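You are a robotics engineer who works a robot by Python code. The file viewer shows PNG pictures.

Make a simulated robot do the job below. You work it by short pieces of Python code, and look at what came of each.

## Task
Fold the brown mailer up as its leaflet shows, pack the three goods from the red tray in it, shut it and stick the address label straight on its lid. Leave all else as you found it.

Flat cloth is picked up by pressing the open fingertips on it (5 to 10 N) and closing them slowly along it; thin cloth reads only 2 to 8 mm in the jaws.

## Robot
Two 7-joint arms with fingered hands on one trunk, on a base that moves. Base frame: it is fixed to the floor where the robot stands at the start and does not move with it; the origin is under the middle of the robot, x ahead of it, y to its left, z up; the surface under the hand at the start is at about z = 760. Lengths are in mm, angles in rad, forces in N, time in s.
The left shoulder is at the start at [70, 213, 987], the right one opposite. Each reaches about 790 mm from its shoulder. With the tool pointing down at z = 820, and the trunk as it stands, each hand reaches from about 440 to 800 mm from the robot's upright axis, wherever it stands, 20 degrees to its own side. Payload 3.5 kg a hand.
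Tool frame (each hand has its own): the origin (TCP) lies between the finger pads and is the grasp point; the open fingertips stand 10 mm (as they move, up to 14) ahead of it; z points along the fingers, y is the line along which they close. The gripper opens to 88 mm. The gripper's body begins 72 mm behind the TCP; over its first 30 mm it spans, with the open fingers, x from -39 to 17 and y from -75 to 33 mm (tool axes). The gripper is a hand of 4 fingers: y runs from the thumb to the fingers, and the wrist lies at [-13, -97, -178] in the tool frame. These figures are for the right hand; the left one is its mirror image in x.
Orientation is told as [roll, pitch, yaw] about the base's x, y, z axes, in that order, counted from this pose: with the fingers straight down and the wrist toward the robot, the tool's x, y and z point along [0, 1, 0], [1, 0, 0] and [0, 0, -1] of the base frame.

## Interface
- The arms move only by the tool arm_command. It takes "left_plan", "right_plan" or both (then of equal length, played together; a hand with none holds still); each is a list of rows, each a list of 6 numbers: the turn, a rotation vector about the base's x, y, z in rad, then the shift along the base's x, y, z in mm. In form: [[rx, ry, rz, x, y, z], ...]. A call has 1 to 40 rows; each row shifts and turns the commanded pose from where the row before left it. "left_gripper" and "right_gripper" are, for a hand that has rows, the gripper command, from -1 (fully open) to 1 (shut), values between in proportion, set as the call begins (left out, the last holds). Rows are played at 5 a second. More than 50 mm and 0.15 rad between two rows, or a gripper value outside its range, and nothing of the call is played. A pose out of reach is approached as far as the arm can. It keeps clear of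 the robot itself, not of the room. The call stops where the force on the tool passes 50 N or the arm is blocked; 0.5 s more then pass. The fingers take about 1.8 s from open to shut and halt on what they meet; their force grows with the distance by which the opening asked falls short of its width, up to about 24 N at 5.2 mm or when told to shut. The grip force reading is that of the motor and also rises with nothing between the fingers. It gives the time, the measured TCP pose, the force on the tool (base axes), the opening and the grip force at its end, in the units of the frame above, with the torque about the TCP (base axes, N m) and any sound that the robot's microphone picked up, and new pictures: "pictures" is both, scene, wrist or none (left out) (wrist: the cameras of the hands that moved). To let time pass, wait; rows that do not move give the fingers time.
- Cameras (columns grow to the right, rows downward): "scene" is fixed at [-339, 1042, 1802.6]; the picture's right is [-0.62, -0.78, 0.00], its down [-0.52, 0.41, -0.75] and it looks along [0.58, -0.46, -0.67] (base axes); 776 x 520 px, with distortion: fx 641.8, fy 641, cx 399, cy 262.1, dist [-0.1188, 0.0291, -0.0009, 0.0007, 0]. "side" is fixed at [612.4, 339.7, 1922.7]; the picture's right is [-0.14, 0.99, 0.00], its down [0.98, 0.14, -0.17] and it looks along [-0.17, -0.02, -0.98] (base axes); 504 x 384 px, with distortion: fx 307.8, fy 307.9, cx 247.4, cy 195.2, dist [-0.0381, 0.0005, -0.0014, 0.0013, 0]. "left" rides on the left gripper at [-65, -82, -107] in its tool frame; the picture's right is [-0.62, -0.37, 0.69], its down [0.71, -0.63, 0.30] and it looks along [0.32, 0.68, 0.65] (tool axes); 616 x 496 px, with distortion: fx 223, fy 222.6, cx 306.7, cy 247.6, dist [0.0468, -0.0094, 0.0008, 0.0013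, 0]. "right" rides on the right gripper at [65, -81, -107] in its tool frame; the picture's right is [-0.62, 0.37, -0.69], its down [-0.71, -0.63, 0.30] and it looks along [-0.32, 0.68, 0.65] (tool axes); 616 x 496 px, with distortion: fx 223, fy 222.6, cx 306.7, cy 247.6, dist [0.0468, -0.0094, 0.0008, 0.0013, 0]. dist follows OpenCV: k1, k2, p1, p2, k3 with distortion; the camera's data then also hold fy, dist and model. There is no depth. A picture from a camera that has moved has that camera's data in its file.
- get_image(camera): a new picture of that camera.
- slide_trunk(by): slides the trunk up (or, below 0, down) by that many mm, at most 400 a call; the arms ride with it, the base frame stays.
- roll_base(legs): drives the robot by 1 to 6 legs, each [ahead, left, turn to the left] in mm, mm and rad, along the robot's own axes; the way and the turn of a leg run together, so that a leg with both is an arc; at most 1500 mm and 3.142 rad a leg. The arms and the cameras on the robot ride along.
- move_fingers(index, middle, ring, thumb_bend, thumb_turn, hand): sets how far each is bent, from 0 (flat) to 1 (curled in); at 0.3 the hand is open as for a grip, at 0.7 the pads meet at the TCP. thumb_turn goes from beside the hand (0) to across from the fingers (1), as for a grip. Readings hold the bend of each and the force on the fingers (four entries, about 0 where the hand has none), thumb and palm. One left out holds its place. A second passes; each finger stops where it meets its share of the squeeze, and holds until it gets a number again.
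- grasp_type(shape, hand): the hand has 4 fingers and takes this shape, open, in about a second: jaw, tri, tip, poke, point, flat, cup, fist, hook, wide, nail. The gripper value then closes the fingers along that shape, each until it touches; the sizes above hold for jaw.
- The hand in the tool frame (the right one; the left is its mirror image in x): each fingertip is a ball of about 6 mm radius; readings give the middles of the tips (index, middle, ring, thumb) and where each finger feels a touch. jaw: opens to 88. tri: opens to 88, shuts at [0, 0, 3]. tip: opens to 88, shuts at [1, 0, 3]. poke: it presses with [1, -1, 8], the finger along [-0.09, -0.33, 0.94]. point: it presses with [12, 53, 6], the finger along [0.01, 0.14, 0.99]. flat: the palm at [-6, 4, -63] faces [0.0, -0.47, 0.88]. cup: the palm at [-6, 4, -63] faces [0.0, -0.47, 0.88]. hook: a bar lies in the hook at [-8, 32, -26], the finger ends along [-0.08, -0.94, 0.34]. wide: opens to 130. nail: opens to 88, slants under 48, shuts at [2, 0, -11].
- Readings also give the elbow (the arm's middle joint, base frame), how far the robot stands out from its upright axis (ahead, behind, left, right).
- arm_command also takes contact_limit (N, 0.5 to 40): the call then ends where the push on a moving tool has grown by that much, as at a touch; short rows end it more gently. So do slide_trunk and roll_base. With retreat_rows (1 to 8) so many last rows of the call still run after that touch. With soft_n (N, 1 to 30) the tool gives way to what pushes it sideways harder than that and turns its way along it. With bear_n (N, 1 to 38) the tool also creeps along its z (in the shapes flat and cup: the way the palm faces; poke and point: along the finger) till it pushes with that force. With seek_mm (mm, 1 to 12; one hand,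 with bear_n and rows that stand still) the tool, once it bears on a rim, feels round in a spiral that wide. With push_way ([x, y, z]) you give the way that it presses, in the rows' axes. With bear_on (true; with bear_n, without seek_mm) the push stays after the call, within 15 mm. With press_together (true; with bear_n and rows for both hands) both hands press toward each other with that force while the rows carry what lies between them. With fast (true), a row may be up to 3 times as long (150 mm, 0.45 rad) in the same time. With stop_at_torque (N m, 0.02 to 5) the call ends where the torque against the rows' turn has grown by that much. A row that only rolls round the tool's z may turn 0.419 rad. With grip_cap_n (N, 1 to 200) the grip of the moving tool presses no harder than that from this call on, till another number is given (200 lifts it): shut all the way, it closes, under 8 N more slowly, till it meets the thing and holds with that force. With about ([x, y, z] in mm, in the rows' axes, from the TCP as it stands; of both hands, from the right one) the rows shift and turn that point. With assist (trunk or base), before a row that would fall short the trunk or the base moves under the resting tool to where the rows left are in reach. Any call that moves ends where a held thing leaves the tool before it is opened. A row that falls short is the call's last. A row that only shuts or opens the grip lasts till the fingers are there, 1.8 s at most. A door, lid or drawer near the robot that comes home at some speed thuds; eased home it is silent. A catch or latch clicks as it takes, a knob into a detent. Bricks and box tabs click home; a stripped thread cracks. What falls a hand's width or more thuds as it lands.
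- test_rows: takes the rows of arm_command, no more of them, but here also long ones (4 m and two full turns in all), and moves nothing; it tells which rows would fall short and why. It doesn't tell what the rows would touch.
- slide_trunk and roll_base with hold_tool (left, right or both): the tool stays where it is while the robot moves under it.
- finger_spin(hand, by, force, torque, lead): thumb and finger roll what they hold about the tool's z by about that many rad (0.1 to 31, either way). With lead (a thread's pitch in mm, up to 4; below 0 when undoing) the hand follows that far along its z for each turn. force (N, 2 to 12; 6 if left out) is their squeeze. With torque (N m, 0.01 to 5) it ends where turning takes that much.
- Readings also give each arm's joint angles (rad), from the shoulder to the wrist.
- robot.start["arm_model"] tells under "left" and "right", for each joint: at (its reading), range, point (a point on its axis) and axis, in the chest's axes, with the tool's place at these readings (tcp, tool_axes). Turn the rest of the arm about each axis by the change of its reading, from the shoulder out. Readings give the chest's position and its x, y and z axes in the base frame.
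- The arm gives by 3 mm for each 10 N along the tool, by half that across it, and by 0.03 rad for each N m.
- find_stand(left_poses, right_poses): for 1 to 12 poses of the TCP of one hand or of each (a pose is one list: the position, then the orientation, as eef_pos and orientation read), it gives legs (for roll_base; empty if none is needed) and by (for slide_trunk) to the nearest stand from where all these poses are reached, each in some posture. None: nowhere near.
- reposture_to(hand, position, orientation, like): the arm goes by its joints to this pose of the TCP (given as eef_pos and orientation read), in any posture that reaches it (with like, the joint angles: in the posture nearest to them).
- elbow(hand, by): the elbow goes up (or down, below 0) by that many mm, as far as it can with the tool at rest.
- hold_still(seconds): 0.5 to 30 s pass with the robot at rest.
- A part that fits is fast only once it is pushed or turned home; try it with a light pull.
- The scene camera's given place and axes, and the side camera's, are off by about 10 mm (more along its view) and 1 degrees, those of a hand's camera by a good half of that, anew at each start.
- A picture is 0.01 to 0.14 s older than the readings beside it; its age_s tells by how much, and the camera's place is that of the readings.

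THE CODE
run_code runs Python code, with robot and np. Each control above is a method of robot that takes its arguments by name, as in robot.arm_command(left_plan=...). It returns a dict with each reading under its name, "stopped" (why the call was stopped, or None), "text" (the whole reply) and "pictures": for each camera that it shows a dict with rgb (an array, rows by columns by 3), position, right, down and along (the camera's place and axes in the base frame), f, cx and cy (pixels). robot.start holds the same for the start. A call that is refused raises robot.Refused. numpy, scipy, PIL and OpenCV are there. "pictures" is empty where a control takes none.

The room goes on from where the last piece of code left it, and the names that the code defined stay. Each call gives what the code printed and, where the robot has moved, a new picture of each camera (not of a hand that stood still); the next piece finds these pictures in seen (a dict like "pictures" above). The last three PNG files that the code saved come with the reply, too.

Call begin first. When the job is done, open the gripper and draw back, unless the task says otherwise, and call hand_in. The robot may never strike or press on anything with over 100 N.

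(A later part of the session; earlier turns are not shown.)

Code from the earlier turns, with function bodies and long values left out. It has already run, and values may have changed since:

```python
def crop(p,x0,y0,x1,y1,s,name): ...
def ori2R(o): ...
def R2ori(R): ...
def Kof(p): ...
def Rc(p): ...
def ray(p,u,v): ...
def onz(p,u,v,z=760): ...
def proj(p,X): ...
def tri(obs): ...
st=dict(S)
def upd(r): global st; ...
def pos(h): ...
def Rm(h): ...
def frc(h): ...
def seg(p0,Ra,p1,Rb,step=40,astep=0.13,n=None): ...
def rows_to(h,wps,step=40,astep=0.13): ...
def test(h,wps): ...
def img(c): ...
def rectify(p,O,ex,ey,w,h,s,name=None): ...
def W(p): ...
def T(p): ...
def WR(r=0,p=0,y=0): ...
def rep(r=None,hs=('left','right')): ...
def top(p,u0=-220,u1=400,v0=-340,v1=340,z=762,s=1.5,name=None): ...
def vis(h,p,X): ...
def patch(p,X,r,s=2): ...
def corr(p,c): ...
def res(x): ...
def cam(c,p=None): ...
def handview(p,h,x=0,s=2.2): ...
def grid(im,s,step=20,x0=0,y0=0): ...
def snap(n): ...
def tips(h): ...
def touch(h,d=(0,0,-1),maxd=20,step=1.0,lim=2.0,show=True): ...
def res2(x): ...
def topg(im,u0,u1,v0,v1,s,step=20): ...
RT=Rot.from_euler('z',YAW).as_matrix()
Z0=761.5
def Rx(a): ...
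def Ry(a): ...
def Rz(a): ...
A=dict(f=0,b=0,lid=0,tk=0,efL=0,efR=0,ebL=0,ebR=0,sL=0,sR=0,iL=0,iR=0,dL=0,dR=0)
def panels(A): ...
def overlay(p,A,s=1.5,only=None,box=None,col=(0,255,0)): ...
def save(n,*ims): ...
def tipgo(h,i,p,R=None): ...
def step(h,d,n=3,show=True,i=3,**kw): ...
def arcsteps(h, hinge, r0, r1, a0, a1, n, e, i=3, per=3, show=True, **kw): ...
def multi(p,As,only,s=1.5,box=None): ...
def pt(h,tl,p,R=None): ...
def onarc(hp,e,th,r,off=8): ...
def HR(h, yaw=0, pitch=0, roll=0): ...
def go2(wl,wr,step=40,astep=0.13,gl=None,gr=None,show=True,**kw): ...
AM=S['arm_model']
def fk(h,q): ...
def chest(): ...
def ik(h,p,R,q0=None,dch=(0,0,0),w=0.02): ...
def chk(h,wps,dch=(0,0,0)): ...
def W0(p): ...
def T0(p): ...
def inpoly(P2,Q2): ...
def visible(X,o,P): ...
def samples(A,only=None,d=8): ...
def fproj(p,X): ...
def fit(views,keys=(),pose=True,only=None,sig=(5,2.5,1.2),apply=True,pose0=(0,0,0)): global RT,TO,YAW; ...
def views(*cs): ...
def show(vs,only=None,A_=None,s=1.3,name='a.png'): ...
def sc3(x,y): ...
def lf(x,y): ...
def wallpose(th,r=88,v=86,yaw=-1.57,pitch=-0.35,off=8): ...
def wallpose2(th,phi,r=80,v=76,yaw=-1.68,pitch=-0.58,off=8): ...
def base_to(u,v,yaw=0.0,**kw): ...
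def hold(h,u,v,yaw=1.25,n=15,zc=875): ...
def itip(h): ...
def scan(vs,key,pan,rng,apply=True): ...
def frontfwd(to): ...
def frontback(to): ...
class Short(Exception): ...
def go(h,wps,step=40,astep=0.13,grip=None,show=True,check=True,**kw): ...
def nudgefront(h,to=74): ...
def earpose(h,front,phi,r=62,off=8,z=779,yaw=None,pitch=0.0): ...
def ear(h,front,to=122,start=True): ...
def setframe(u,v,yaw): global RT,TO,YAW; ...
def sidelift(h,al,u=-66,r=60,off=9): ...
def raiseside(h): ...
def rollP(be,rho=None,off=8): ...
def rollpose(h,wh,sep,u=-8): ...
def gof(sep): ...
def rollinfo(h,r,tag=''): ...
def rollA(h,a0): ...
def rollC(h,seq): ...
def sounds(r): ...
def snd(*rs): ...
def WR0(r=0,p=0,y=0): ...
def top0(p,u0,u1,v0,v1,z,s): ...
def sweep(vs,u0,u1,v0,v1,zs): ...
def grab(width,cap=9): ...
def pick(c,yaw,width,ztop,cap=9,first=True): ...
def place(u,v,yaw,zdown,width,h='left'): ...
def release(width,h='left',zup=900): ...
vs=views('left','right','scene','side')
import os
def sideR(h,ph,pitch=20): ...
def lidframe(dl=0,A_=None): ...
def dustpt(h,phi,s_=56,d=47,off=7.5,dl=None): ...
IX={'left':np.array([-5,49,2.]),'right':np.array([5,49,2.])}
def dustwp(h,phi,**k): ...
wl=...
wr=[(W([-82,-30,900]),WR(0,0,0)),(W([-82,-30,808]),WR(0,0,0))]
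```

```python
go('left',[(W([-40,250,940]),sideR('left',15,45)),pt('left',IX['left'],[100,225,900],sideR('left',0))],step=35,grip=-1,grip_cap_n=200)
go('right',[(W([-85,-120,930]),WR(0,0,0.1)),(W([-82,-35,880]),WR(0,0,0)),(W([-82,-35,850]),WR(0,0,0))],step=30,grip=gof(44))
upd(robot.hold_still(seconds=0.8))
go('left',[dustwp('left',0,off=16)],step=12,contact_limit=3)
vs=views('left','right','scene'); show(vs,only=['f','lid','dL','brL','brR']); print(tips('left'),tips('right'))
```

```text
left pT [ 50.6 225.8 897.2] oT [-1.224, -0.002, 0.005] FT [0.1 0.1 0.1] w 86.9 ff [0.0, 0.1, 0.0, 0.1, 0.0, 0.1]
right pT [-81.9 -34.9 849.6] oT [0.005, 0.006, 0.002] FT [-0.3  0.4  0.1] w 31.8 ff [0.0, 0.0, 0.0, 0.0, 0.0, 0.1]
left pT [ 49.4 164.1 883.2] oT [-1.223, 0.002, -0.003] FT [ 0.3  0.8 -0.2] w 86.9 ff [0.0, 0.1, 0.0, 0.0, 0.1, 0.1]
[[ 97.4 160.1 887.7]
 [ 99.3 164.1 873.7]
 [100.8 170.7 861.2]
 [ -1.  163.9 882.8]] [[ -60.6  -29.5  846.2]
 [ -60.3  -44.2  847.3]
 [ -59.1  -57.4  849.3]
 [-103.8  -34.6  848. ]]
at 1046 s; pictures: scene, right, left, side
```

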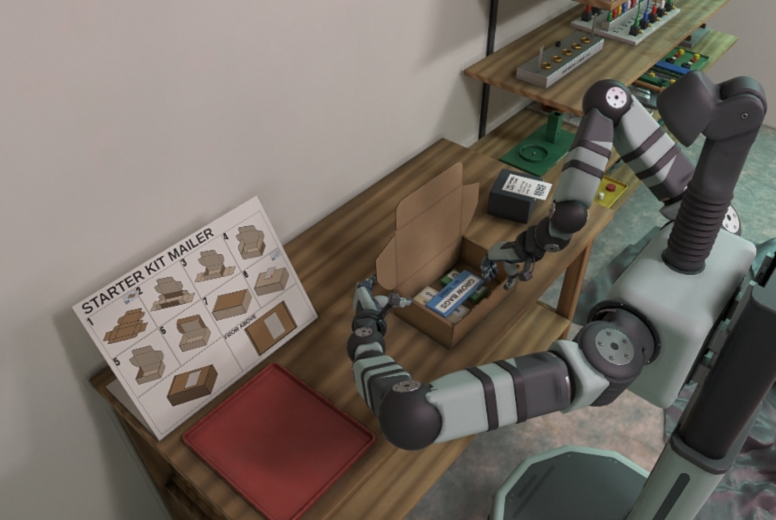

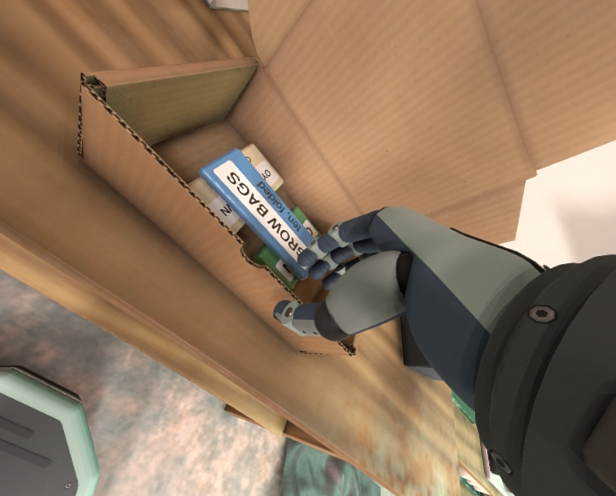

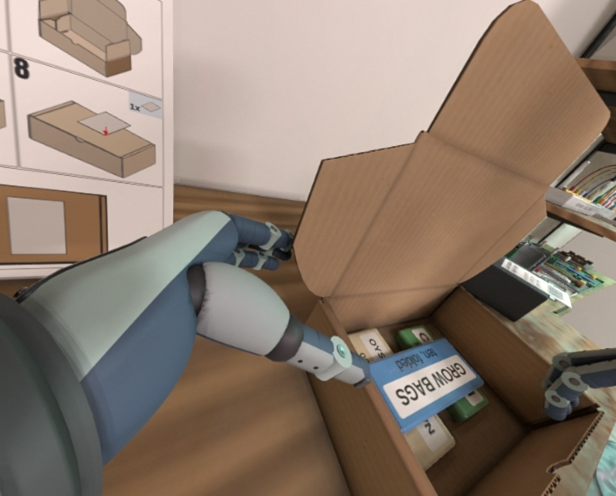

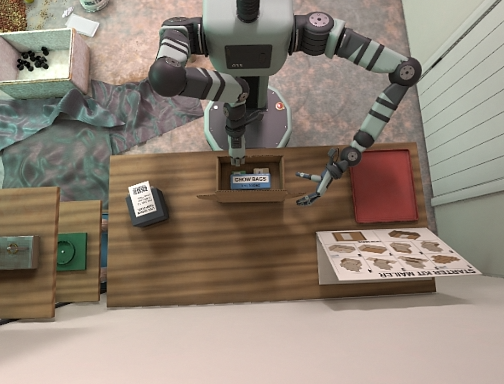

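```python
def holdfront(h,v,u=-81,z=808,n=10):
    go(h,[(W([u,v,z]),WR(0,0,0))],step=10,contact_limit=4,show=False)
    r=upd(robot.arm_command(**{h+'_plan':[[0]*6]*8,h+'_gripper':1},grip_cap_n=200)); rep(r,(h,))
    r=upd(robot.arm_command(**{h+'_plan':[[0]*6]*6},bear_n=n,bear_on=True)); rep(r,(h,))
holdfront('right',-35)
def sweepdust(h,phis,**k):
    for ph in phis:
        r=go(h,[dustwp(h,ph,**k)],step=5,show=False,check=False,contact_limit=8)
        print(ph,tips(h)[0],'F',(RT.T@frc(h)).round(1),st[h+'_finger forces'],r['stopped'] or '',snd(r))
        if r['stopped']: break
sweepdust('left',[5,15,30,45,60])
```

```text
right pT [-80.7 -34.8 808.1] oT [0.002, -0.006, 0.002] FT [ 0.4  0.  -0.1] w 0.0 ff [15.7, 5.2, 3.1, 0.1, 24.1, 0.0]
right pT [-81.4 -35.1 809.3] oT [0.003, -0.01, 0.002] FT [-2.9 -1.9  9.7] w 0.0 ff [16.3, 5.7, 2.8, 0.0, 26.4, 0.0]
5 [ 86.1 158.6 891.7] F [ 0.7  1.  -0.6] [0.1, 0.0, 0.0, 0.0, 0.0, 0.0]  []
15 [ 78.2 157.9 891.4] F [ 1.1  0.5 -0.1] [1.4, 0.1, 0.0, 0.0, 0.0, 0.0]  []
30 [ 53.7 157.1 886.6] F [2.9 0.8 0.5] [2.8, 0.0, 0.0, 0.1, 0.1, 0.0]  []
45 [ 37.1 148.8 885.4] F [ 1.9  0.9 -1. ] [2.8, 0.1, 0.0, 0.0, 0.1, 0.0]  []
60 [ 29.9 138.8 883.2] F [ 1.6  0.7 -0.2] [1.9, 0.1, 0.1, 0.0, 0.0, 0.1]  []
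at 1060 s; pictures: scene, right, left, side
```

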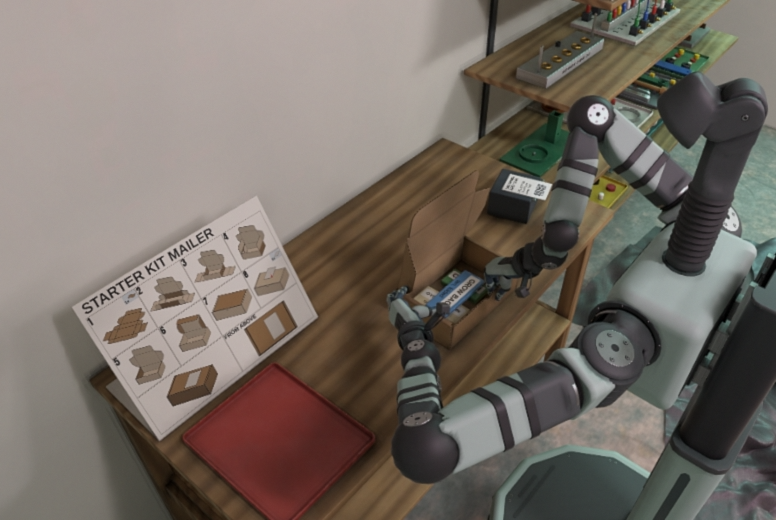

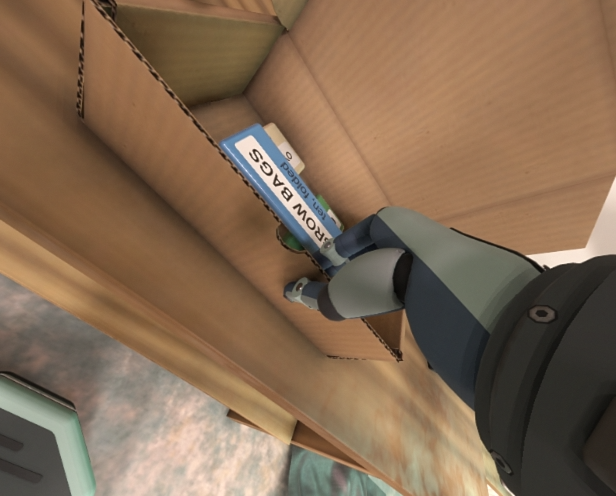

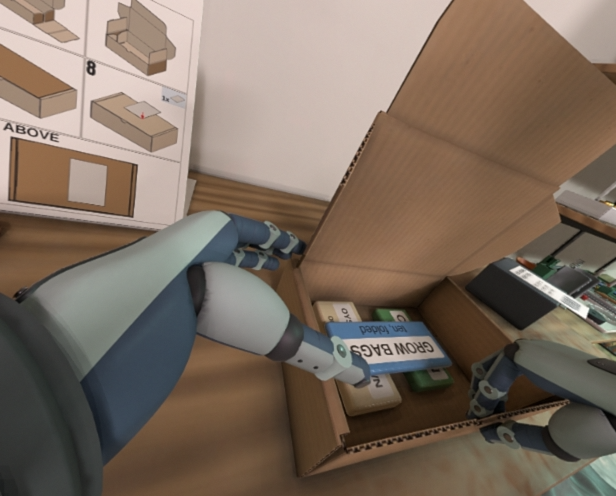

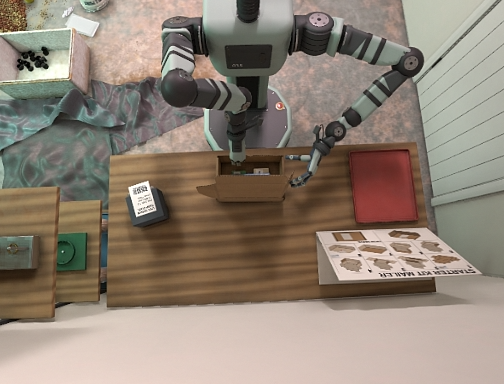

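```python
upd(robot.hold_still(seconds=0.5))
A0=dict(A)
vs=views('left','right','scene')
A['dL']=62; scan(vs,'lid',['lid','tk'],(-5,35)); scan(vs[1:],'dL',['dL'],(30,100))
fit(vs,keys=('lid','tk','dL'),only=['f','b','lid','tk','dL','dR','brL','brR'],sig=(2,1.2))
show(vs,only=['f','lid','tk','dL','brL','brR'],name='b.png'); print(tips('left'),st['left_fingertips'])
def contact(h):
    s=1 if h=='left' else -1; o,es,ni=lidframe(); a=np.radians(A['dL' if s==1 else 'dR']); ev=np.array([0,s,0.]); e=np.cos(a)*ev+np.sin(a)*ni; n=np.sin(a)*ev-np.cos(a)*ni
    q=tips(h)[:3]-o-ev*112; return np.c_[q@es,q@e,q@n].round(1)
print(contact('left'))
```

```text
lid [(np.float64(13.0), np.float64(0.3)), (np.float64(33.0), np.float64(0.2)), (np.float64(-1.0), np.float64(0.18))]
dL [(np.float64(64.0), np.float64(0.38)), (np.float64(38.0), np.float64(0.27)), (np.float64(100.0), np.float64(0.21))]
fit du,dv -2.7 1.6 dyaw -0.007 {'lid': 14.4, 'tk': -3.5, 'dL': 61.7} score 0.42
box in table frame [-81.1  -1.6] -0.04
[[ 32.4 138.1 883. ]
 [ 37.5 144.6 870.1]
 [ 38.2 151.3 857.9]
 [-60.9 126.9 879.2]] [[-4.8, 43.4, 3.9], [9.2, 49.6, 3.1], [22.9, 51.4, 1.2], [0.4, -50.4, 0.5]]
[[57.5 46.3  4.6]
 [43.8 47.2 11.6]
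 [31.7 52.  16.7]]
at 1060 s; pictures: scene, side
```

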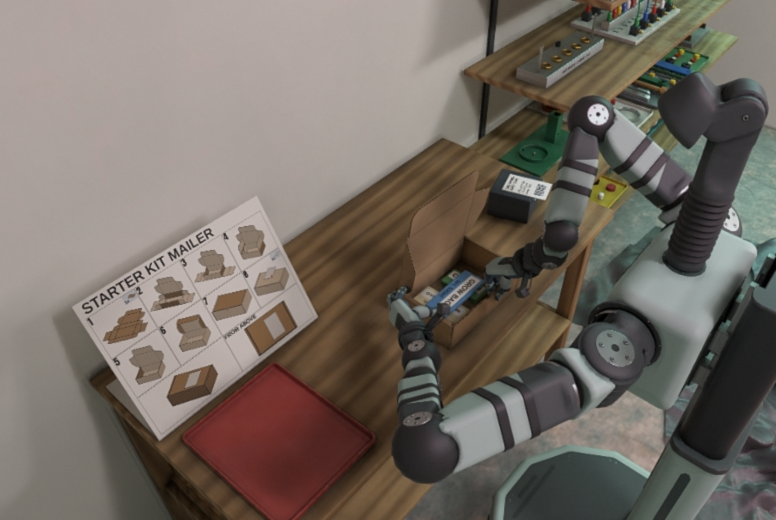

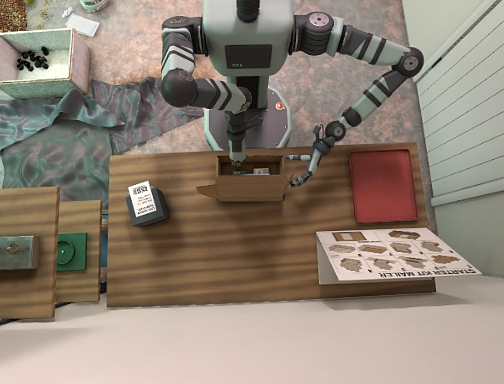

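```python
A['lid']=2.0
def dustwp(h,phi,live=True,**k): return pt(h,st[h+'_fingertips'][0] if live else IX[h],dustpt(h,phi,**k),sideR(h,np.interp(phi,[0,140],[0,22])))
sweepdust('left',[75,90,105,120,132])
upd(robot.hold_still(seconds=0.5))
vs=views('left','right','scene')
A['dL']=130; A['lid']=-8; scan(vs,'lid',['lid','tk'],(-25,15)); scan(vs,'dL',['dL'],(100,160))
fit(vs,keys=('lid','tk','dL'),only=['f','b','lid','tk','dL','dR','brL','brR'],sig=(2,1.2))
show(vs,only=['f','lid','tk','dL','brL','brR'],name='b.png'); print(contact('left'))
```

```text
75 [ 31.4 131.9 884.9] F [1.1 2.1 0.2] [2.4, 0.0, 0.1, 0.0, 0.0, 0.1]  []
90 [ 31.5 119.5 886.2] F [ 0.7  3.  -0.7] [2.5, 0.0, 0.1, 0.0, 0.0, 0.0]  []
105 [ 36.6 106.7 895.3] F [0.5 2.4 0.1] [2.1, 0.1, 0.0, 0.1, 0.0, 0.0]  []
120 [ 43.2  92.7 896.7] F [-1.3  1.4  0.6] [2.3, 0.0, 0.0, 0.1, 0.0, 0.1]  []
132 [ 49.9  87.4 894.9] F [-0.7  2.5  1.6] [2.7, 0.1, 0.1, 0.0, 0.1, 0.1]  []
lid [(np.float64(2.0), np.float64(0.28)), (np.float64(15.0), np.float64(0.21)), (np.float64(-25.0), np.float64(0.14))]
dL [(np.float64(135.0), np.float64(0.38)), (np.float64(115.0), np.float64(0.24)), (np.float64(100.0), np.float64(0.18))]
fit du,dv 2.0 -2.7 dyaw -0.023 {'lid': 1.2, 'tk': -1.0, 'dL': 129.4} score 0.42
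box in table frame [-79.2  -4.4] -0.062
[[59.5 42.2  7.8]
 [46.8 29.5  9.9]
 [34.6 25.6 15.3]]
at 1066 s; pictures: scene, left, side
```

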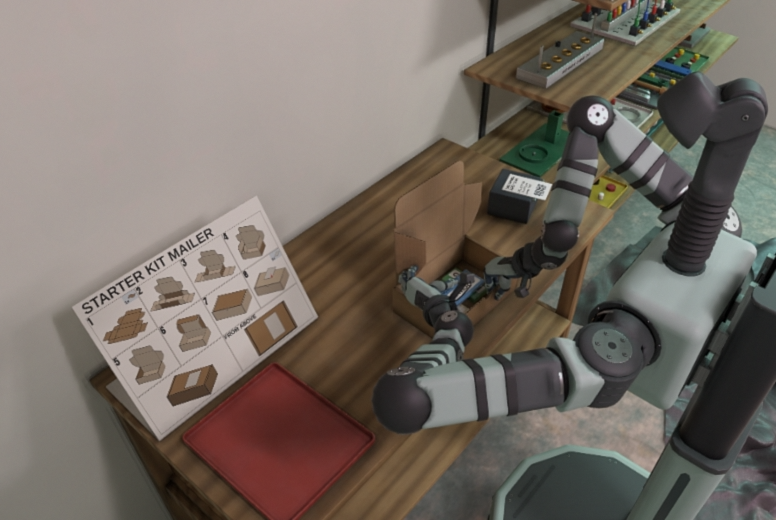

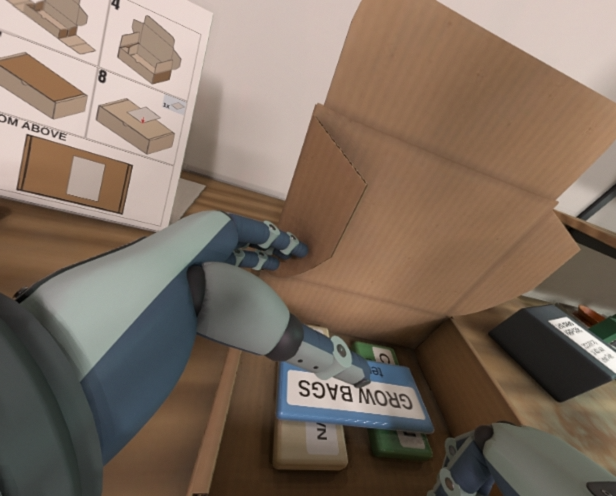

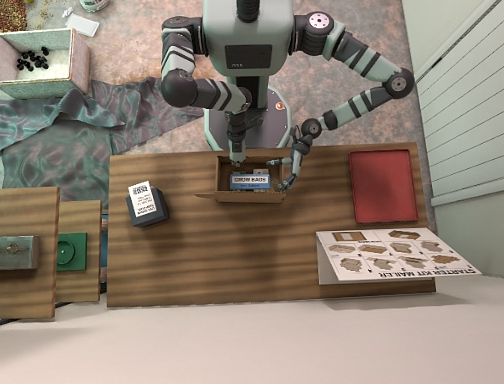

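```python
sweepdust('left',[136],dl=-2,d=42,s_=59)
upd(robot.hold_still(seconds=0.5))
vs=views('left','right','scene'); A['dL']=135; fit(vs,keys=('lid','tk','dL'),only=['f','b','lid','tk','dL','dR','brL','brR'],sig=(2,1.2))
go('left',[pt('left',IX['left'],[42,105,895]),pt('left',IX['left'],[35,135,895]),pt('left',IX['left'],[20,175,905])],step=8,show=False)
upd(robot.hold_still(seconds=1.0))
vs=views('left','right','scene'); A['dL']=97; scan(vs,'lid',['lid','tk'],(-15,20)); scan(vs,'dL',['dL'],(75,125))
fit(vs,keys=('lid','tk','dL'),only=['f','b','lid','tk','dL','dR','brL','brR'],sig=(2,1.2))
show(vs,only=['f','lid','tk','dL','brL','brR'],name='b.png')
```

```text
136 [ 49.9  84.1 895. ] F [-0.6  1.2  0.4] [1.5, 0.1, 0.1, 0.0, 0.1, 0.0]  []
fit du,dv 3.5 -6.0 dyaw -0.067 {'lid': 2.4, 'tk': -5.9, 'dL': 120.3} score 0.39
box in table frame [-76.1 -10.6] -0.13
lid [(np.float64(3.0), np.float64(0.34)), (np.float64(18.0), np.float64(0.16)), (np.float64(-13.0), np.float64(0.15))]
dL [(np.float64(91.0), np.float64(0.47)), (np.float64(75.0), np.float64(0.23))]
fit du,dv -1.4 -0.8 dyaw -0.004 {'lid': 3.1, 'tk': -6.4, 'dL': 90.2} score 0.42
box in table frame [-77.6 -11.2] -0.134
at 1072 s; pictures: scene, left, side
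```

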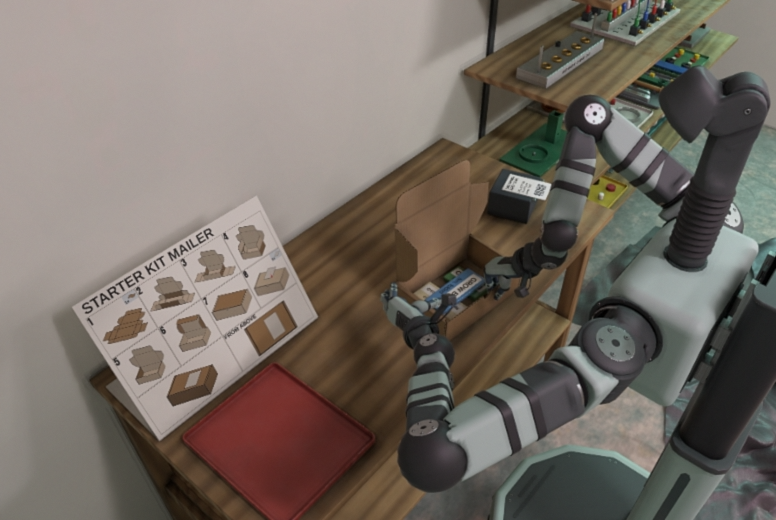

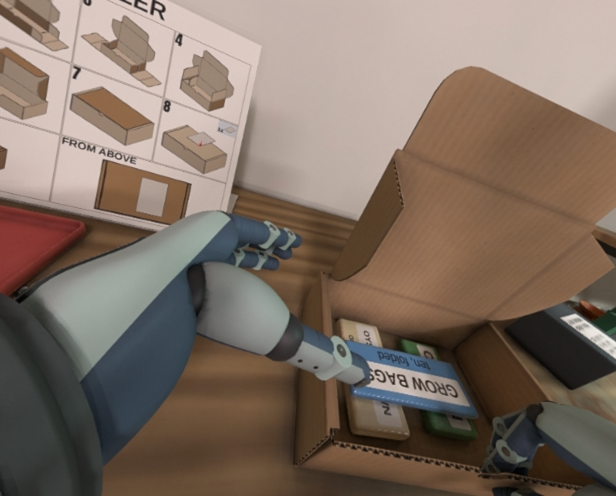

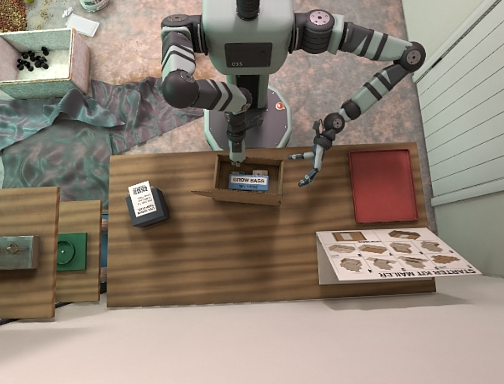

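```python
r=upd(robot.hold_still(seconds=0.6)); rep(r); print(r['right_mean force'], st['right_torque'] if 'right_torque' in st else [k for k in st if k.startswith('right')]); print(tips('right'))
show(vs,only=['f','lid','tk','dL','brL','brR','sL','sR'],name='c.png')
```

```text
left pT [-25.2 157.9 901.4] oT [-1.216, 0.006, 0.441] FT [-0.  -0.7 -0.4] w 88.0 ff [0.0, 0.1, 0.0, 0.1, 0.0, 0.0]
right pT [-77.2 -34.8 807.2] oT [0.001, -0.012, 0.102] FT [ 2.2 -1.9 10. ] w 0.0 ff [18.0, 6.1, 2.2, 0.0, 24.1, 0.1]
[1.47, -1.23, 10.34] ['right_eef_pos', 'right_orientation', 'right_force', 'right_ft_torque', 'right_gripper_width', 'right_gripper_force', 'right_shape', 'right_bend', 'right_finger forces', 'right_fingertips', 'right_joint angles', 'right_elbow', "right joints allow a turn about the tool's z of", 'right_mean force', 'right_touch', 'right hand out of reach, approached as far as the arm can', 'right_still pressing with']
[[-73.9 -28.9 803.4]
 [-72.7 -43.8 804.2]
 [-73.  -57.1 807.6]
 [-82.7 -34.1 804.8]]
at 1072 s; pictures: scene, side
```

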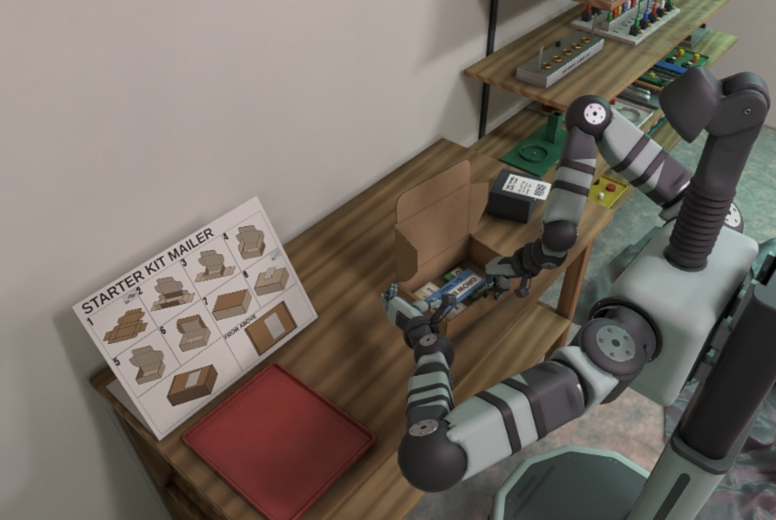

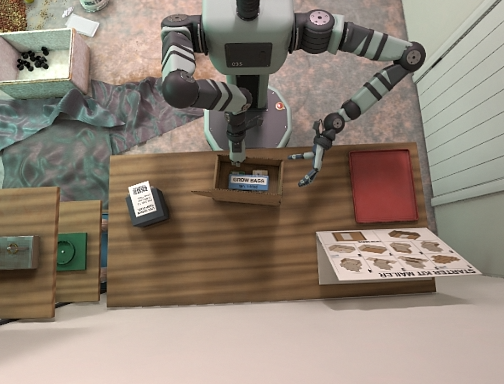

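View /workdir/runs/start0/b.png

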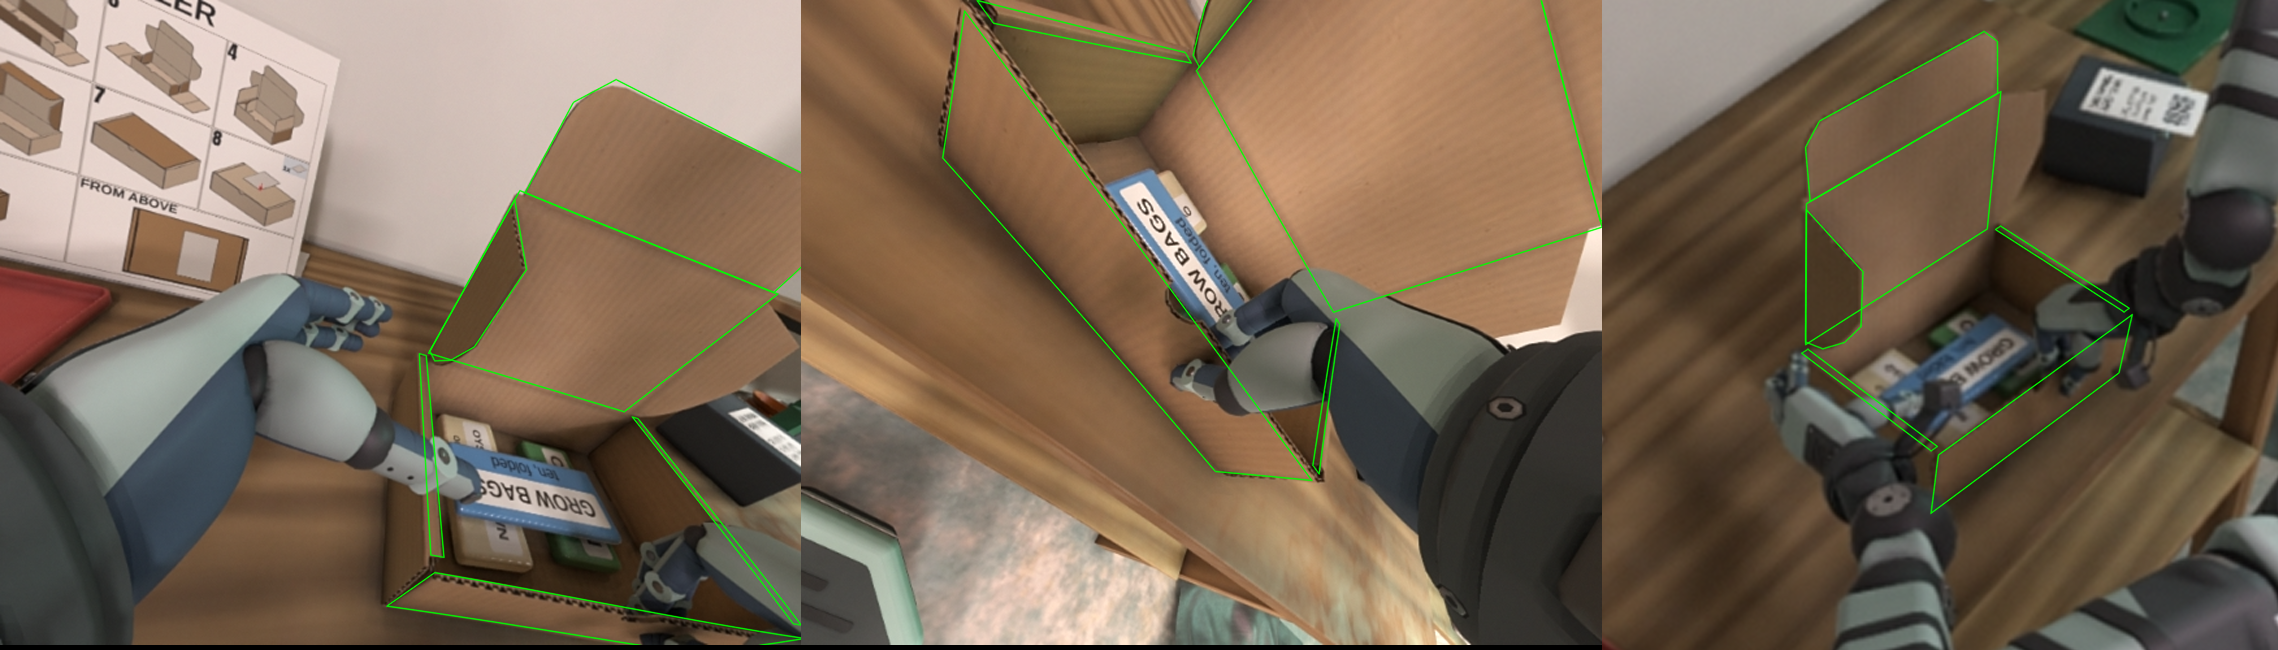

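```python
r=upd(robot.arm_command(right_plan=[[0]*6]*6,bear_n=18,bear_on=True)); rep(r,('right',))
A['lid']=2
go('left',[dustwp('left',90,off=18,dl=0,s_=59,d=46)],step=12,show=False)
for ph,dl in ((100,0),(115,-1),(128,-3),(135,-4)): sweepdust('left',[ph],dl=dl,d=46,s_=59)
vs=views('left','right','scene'); A['dL']=133; A['lid']=0; fit(vs,keys=('lid','tk','dL'),only=['f','b','lid','tk','dL','dR','brL','brR'],sig=(3,2,1.2)); print(contact('left'))
```

```text
right pT [-76.4 -35.4 805.8] oT [0.001, -0.014, 0.104] FT [ 1.1 -3.8 17.3] w 0.0 ff [18.0, 8.4, 2.8, 0.0, 26.6, 0.0]
100 [ 34.1 112.  894.4] F [0.6 0.3 0.3] [0.6, 0.1, 0.0, 0.0, 0.1, 0.0]  []
115 [ 37.9  97.2 894.4] F [0.2 0.8 0.6] [1.2, 0.0, 0.1, 0.1, 0.1, 0.1]  []
128 [ 45.8  92.9 896.2] F [-1.1  1.4 -0.4] [1.6, 0.1, 0.0, 0.0, 0.0, 0.0]  []
135 [ 49.6  86.7 896.5] F [-0.9  3.2 -0.3] [2.7, 0.0, 0.1, 0.1, 0.0, 0.1]  []
fit du,dv 1.7 0.0 dyaw 0.004 {'lid': -1.0, 'tk': -1.9, 'dL': 136.8} score 0.42
box in table frame [-76.  -11.4] -0.131
[[59.7 44.3  9.9]
 [45.5 44.  11.8]
 [33.2 39.1 16.3]]
at 1080 s; pictures: scene, left, side
```

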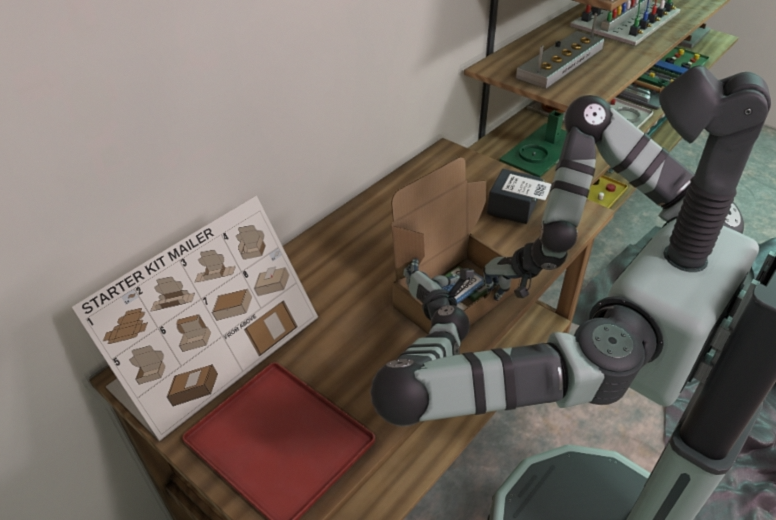

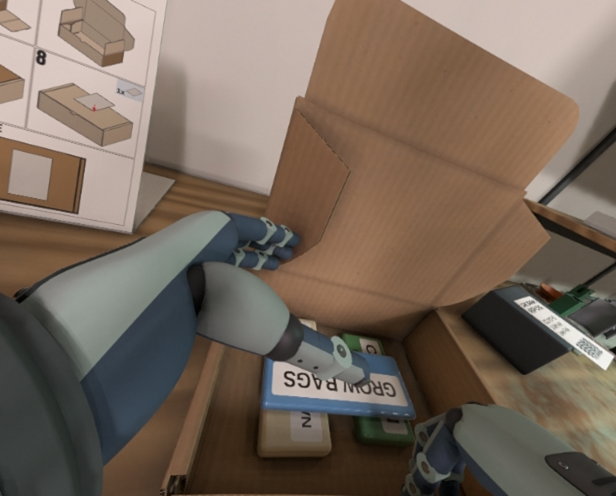

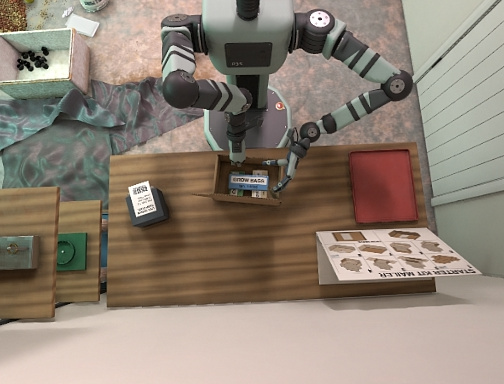

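```python
def offdust(h):
    s=1 if h=='left' else -1
    go(h,[pt(h,IX[h],[42,s*105,895]),pt(h,IX[h],[35,s*135,895]),pt(h,IX[h],[20,s*175,905])],step=8,show=False)
    upd(robot.hold_still(seconds=1.0))
    vs=views('left','right','scene'); k='dL' if s==1 else 'dR'; A[k]=97; scan(vs,'lid',['lid','tk'],(-12,12)); scan(vs,k,[k],(80,115))
    fit(vs,keys=('lid','tk',k),only=['f','b','lid','tk','dL','dR','brL','brR'],sig=(2,1.2)); return vs
vs=offdust('left')
show(vs,only=['f','lid','tk','dL','brL','brR'],name='b.png')
```

```text
lid [(np.float64(2.0), np.float64(0.38)), (np.float64(-12.0), np.float64(0.16))]
dL [(np.float64(95.0), np.float64(0.5))]
fit du,dv 0.7 0.5 dyaw -0.002 {'lid': 2.1, 'tk': -2.9, 'dL': 96.8} score 0.47
box in table frame [-75.2 -10.9] -0.133
at 1084 s; pictures: scene, left, side
```

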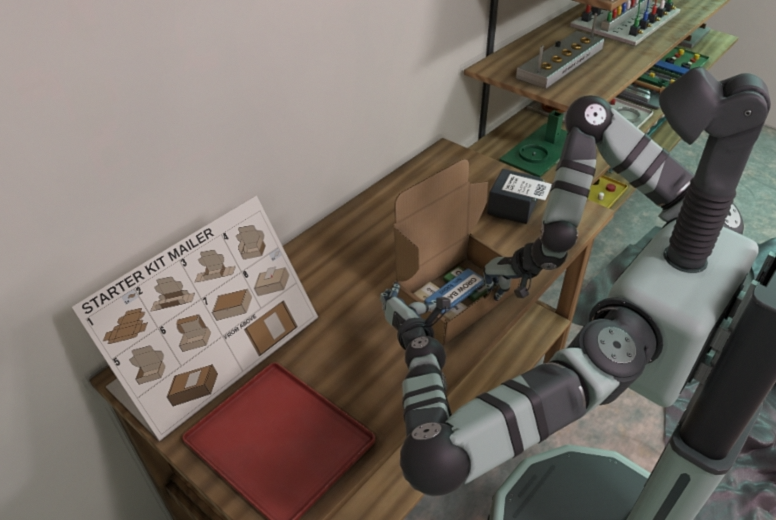

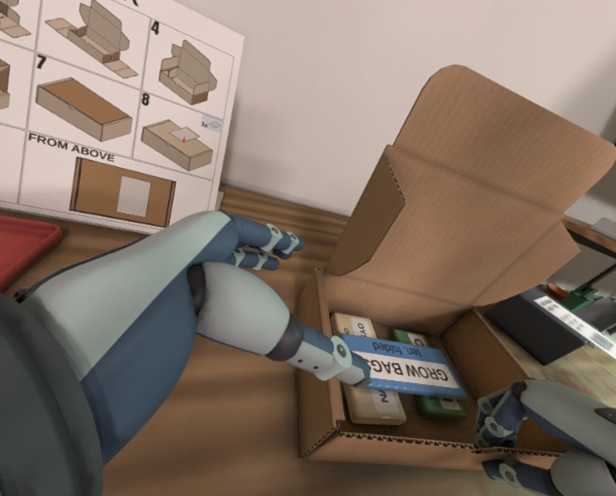

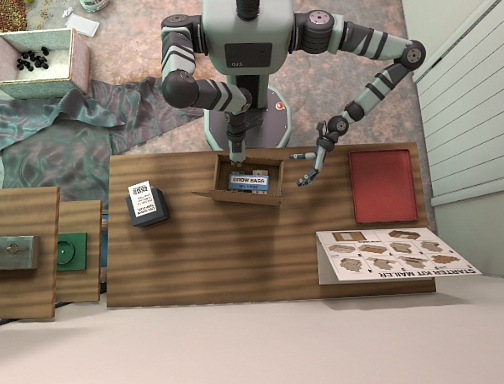

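```python
def unhold(h,z=900):
    r=upd(robot.arm_command(**{h+'_plan':[[0,0,0,0,0,1.0]]*3+[[0]*6]*4,h+'_gripper':gof(44)}))
    p=T(pos(h)); go(h,[(W([p[0]-3,p[1],z]),None)],step=15,show=False)
unhold('right')
go('right',[(W([-80,-150,935]),WR(0,0,0.2)),(W([-40,-250,950]),sideR('right',15,45)),pt('right',IX['right'],[100,-225,900],sideR('right',0))],step=35,grip=-1)
go('left',[(W([-70,160,940]),sideR('left',30,50)),(W([-82,60,910]),WR(0,0,0)),(W([-80,35,880]),WR(0,0,0.05)),(W([-80,35,850]),WR(0,0,0.05))],step=30,grip=gof(44))
upd(robot.hold_still(seconds=0.8))
vs=views('left','right','scene'); fit(vs,keys=('f','lid','tk','dR'),only=['f','b','lid','tk','dL','dR','brL','brR'],sig=(3,2,1.2))
show(vs,only=['f','lid','dR','dL','brL','brR']); print(tips('left'),tips('right'))
```

```text
Traceback (most recent call last):
  File "code109", line 5, in <module>
    go('right',[(W([-80,-150,935]),WR(0,0,0.2)),(W([-40,-250,950]),sideR('right',15,45)),pt('right',IX['right'],[100,-225,900],sideR('right',0))],step=35,grip=-1)
    ~~^^^^^^^^^^^^^^^^^^^^^^^^^^^^^^^^^^^^^^^^^^^^^^^^^^^^^^^^^^^^^^^^^^^^^^^^^^^^^^^^^^^^^^^^^^^^^^^^^^^^^^^^^^^^^^^^^^^^^^^^^^^^^^^^^^^^^^^^^^^^^^^^^^^^^^^^^^^^
  File "code51", line 7, in go
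    if 'every row is in reach' not in t: raise Short(t.split('\n')[0])
                                         ^^^^^^^^^^^^^^^^^^^^^^^^^^^^^
Short: right hand would fall short: row 3, 4, 5, 6, 7 (row 3: joint 4 at its end (1 is at the shoulder); short by 27.0 mm and 0.017 rad; another posture of the arm reaches the last pose; with assist the robot looks for a place from which the rows are in reach)
at 1088 s; pictures: scene, right, side
```

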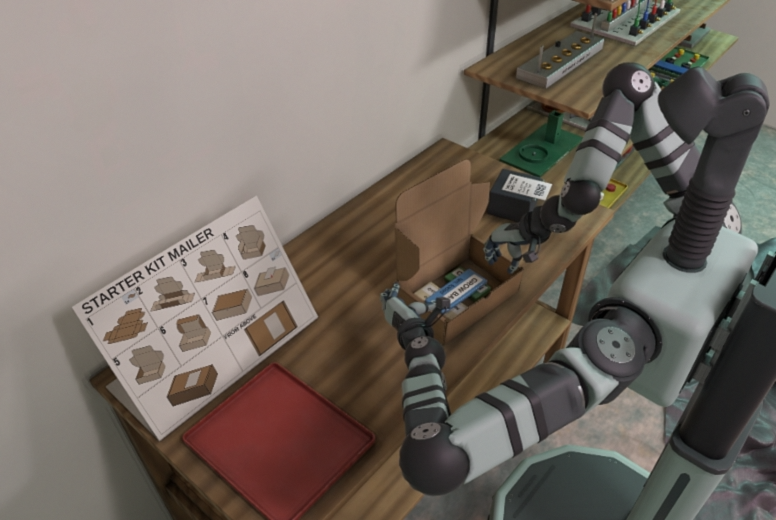

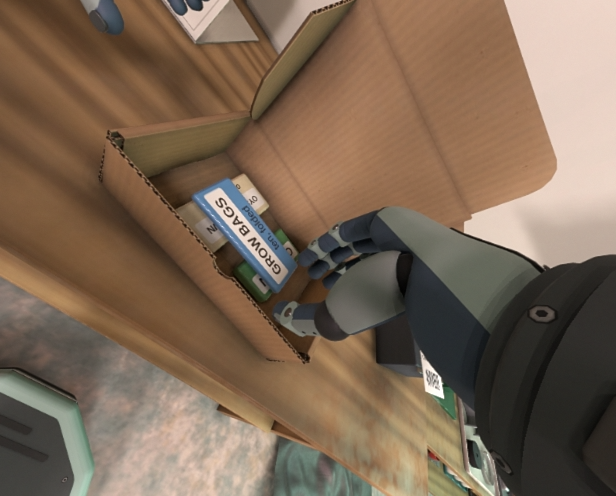

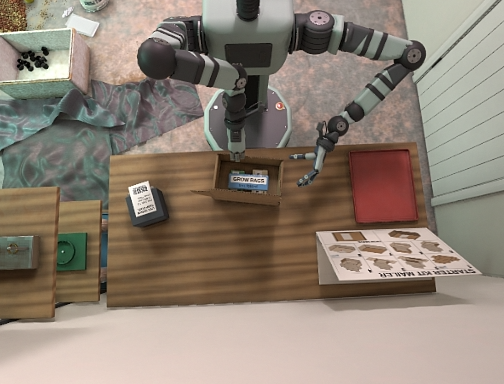

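```python
r=upd(robot.roll_base(legs=[[-35,15,0]])); rep(r)
go('right',[(W([-70,-150,925]),WR(0,0,0.3)),(W([-25,-235,940]),sideR('right',10,45)),pt('right',IX['right'],[100,-225,900],sideR('right',0))],step=35,grip=-1)
go('left',[(W([-70,160,940]),sideR('left',30,50)),(W([-82,60,910]),WR(0,0,0)),(W([-80,35,880]),WR(0,0,0.05)),(W([-80,35,850]),WR(0,0,0.05))],step=30,grip=gof(44))
upd(robot.hold_still(seconds=0.8))
vs=views('left','right','scene'); fit(vs,keys=('f','lid','tk','dR'),only=['f','b','lid','tk','dL','dR','brL','brR'],sig=(3,2,1.2))
show(vs,only=['f','lid','dR','dL','brL','brR']); print(tips('left'),tips('right'))
```

```text
left pT [-66.9 172.2 900.7] oT [-1.227, 0.007, 0.361] FT [-1.   0.4  0.2] w 86.8 ff [0.1, 0.1, 0.1, 0.1, 0.0, 0.1]
right pT [-123.8  -23.9  900.3] oT [-0.001, -0.01, 0.104] FT [0.1 0.1 0.1] w 33.0 ff [0.0, 0.0, 0.0, 0.1, 0.0, 0.1]
right pT [  52.9 -229.4  895.7] oT [1.223, 0.003, 0.003] FT [ 0.2  0.1 -0.1] w 88.0 ff [0.0, 0.0, 0.1, 0.0, 0.0, 0.0]
left pT [-78.1  34.3 847.3] oT [0.001, -0.004, 0.05] FT [-0.1 -0.1  0.2] w 32.6 ff [0.0, 0.1, 0.0, 0.0, 0.1, 0.1]
fit du,dv -1.8 -2.5 dyaw -0.013 {'f': 87.3, 'lid': 0.8, 'tk': 1.8, 'dR': 3.3} score 0.49
box in table frame [-77.3 -13.2] -0.145
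[[-55.8  32.6 844.8]
 [-55.4  47.2 844.9]
 [-55.7  60.8 847.7]
 [-99.7  35.5 845.6]] [[ 109.7 -222.8  898. ]
 [ 108.4 -226.6  884.6]
 [ 109.2 -234.   872.2]
 [   9.7 -227.   893.5]]
at 1098 s; pictures: scene, right, left, side
```

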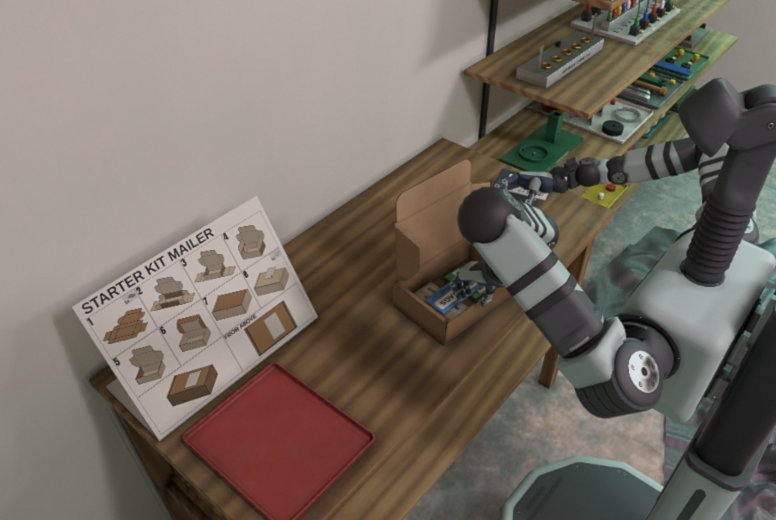

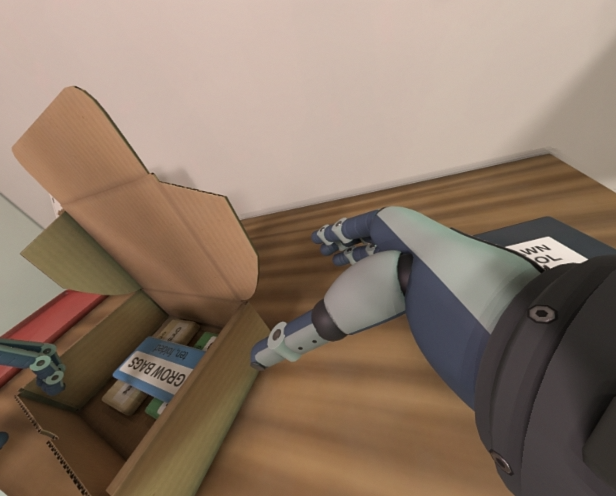

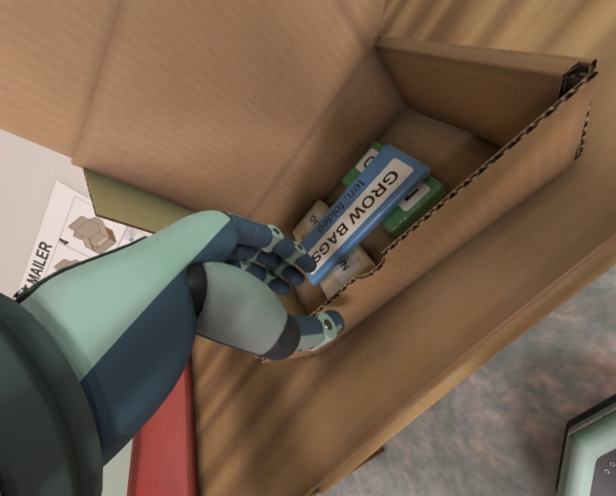

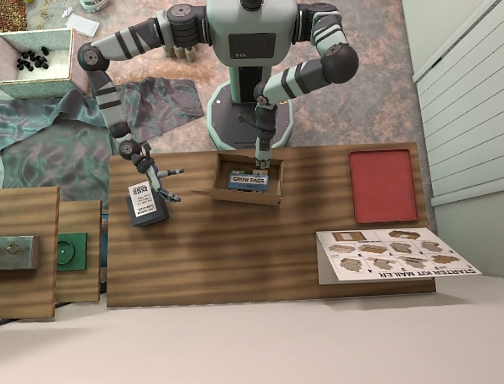

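```python
def holdfront(h,v,u=-80,z=808,n=18,yaw=0):
    go(h,[(W([u,v,z]),WR(0,0,yaw))],step=10,contact_limit=4,show=False)
    r=upd(robot.arm_command(**{h+'_plan':[[0]*6]*8,h+'_gripper':1},grip_cap_n=200)); rep(r,(h,))
    r=upd(robot.arm_command(**{h+'_plan':[[0]*6]*8},bear_n=n,bear_on=True)); rep(r,(h,))
holdfront('left',35,yaw=0.04)
ONLY=['f','b','lid','tk','dL','dR','brL','brR']
vs=views('left','right','scene'); fit(vs,keys=('f','lid','tk','dR'),only=ONLY,sig=(5,3,2,1.2))
show(vs,only=['f','lid','dR','dL','brL','brR'])
```

```text
left pT [-81.7  35.  809.5] oT [0.001, 0.003, 0.04] FT [-1.5 -0.4  0.2] w 0.0 ff [11.7, 8.2, 1.2, 0.0, 21.5, 0.1]
left pT [-81.6  35.6 807.1] oT [-0.002, -0.002, 0.04] FT [-2.5  1.5 17.8] w 0.0 ff [12.8, 10.0, 1.5, 0.1, 26.1, 0.1]
fit du,dv -3.3 1.1 dyaw 0.015 {'f': 86.2, 'lid': 1.1, 'tk': 2.3, 'dR': 2.0} score 0.45
box in table frame [-80.5 -11.7] -0.131
at 1105 s; pictures: scene, left, side
```

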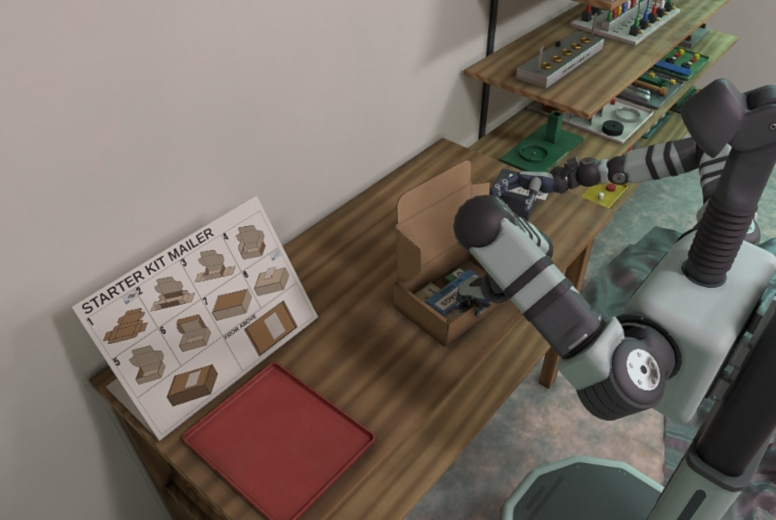

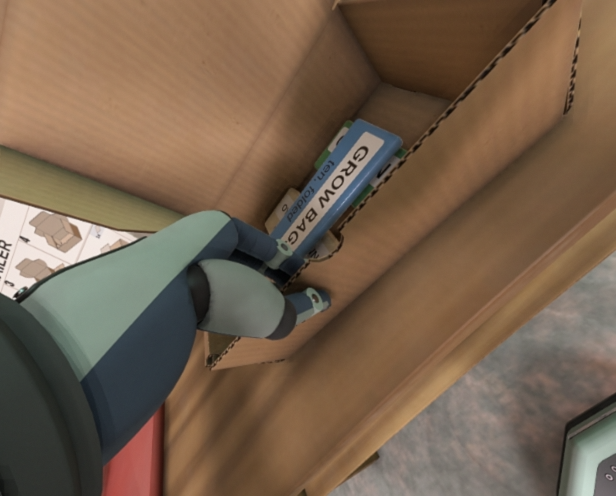

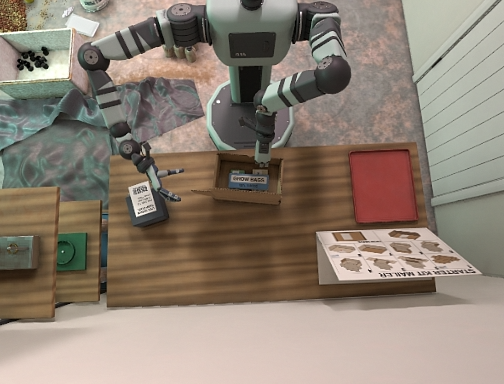

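```python
A['lid']=1.5
wr=[dustwp('right',0,off=16,live=False)]+[dustwp('right',p,live=False) for p in (30,60,90,115,140)]
t=test('right',wr)
if 'every row is in reach' in t['text']:
    go('right',[dustwp('right',0,off=16)],step=12,contact_limit=3)
    sweepdust('right',[5,15,30,45,60,75,90])
    upd(robot.hold_still(seconds=0.5))
    vs=views('left','right','scene'); A['dR']=90; scan(vs,'lid',['lid','tk'],(-5,25))
    fit(vs,keys=('lid','tk','dR'),only=ONLY,sig=(3,2,1.2)); print(contact('right'))
    show(vs,only=['f','lid','dR','dL','brL','brR'],name='b.png')
```

```text
every row is in reach
right fingertips at the last pose, as now bent (base frame): [[433.0, 226.0, 898.0], [432.0, 223.0, 885.0], [430.0, 216.0, 873.0], [337.0, 256.0, 894.0]]
right pT [  49.3 -160.7  888.2] oT [1.223, 0.004, 0.001] FT [-0.2 -0.7 -0.1] w 88.0 ff [0.0, 0.1, 0.0, 0.0, 0.1, 0.1]
5 [  85.1 -158.9  889.2] F [ 0.9 -0.2  0.3] [0.7, 0.1, 0.0, 0.0, 0.1, 0.0]  []
15 [  73.1 -158.7  892.7] F [ 2.1  0.3 -0.8] [1.6, 0.1, 0.0, 0.0, 0.0, 0.1]  []
30 [  60.1 -157.7  886.9] F [ 2.6 -0.4  1.5] [1.6, 0.8, 0.0, 0.0, 0.0, 0.1]  []
45 [  39.5 -148.4  882.3] F [ 3.  -1.4  0.4] [2.8, 0.0, 0.0, 0.0, 0.0, 0.0]  []
60 [  33.1 -141.1  886. ] F [ 2.6 -1.3  0. ] [2.8, 0.1, 0.0, 0.1, 0.0, 0.0]  []
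75 [  33.6 -131.7  885.8] F [ 0.6 -1.  -0.9] [2.1, 0.0, 0.0, 0.1, 0.1, 0.1]  []
90 [  32.6 -118.3  888. ] F [ 1.2 -1.4 -0.9] [2.4, 0.1, 0.0, 0.0, 0.0, 0.0]  []
lid [(np.float64(6.0), np.float64(0.37)), (np.float64(19.0), np.float64(0.21))]
fit du,dv 0.4 0.1 dyaw -0.001 {'lid': 6.7, 'tk': 0.1, 'dR': 91.8} score 0.39
box in table frame [-80.1 -11.7] -0.132
[[57.4 44.4  8.4]
 [43.9 37.6 15.5]
 [32.1 40.2 22.2]]
at 1117 s; pictures: scene, right, side
```

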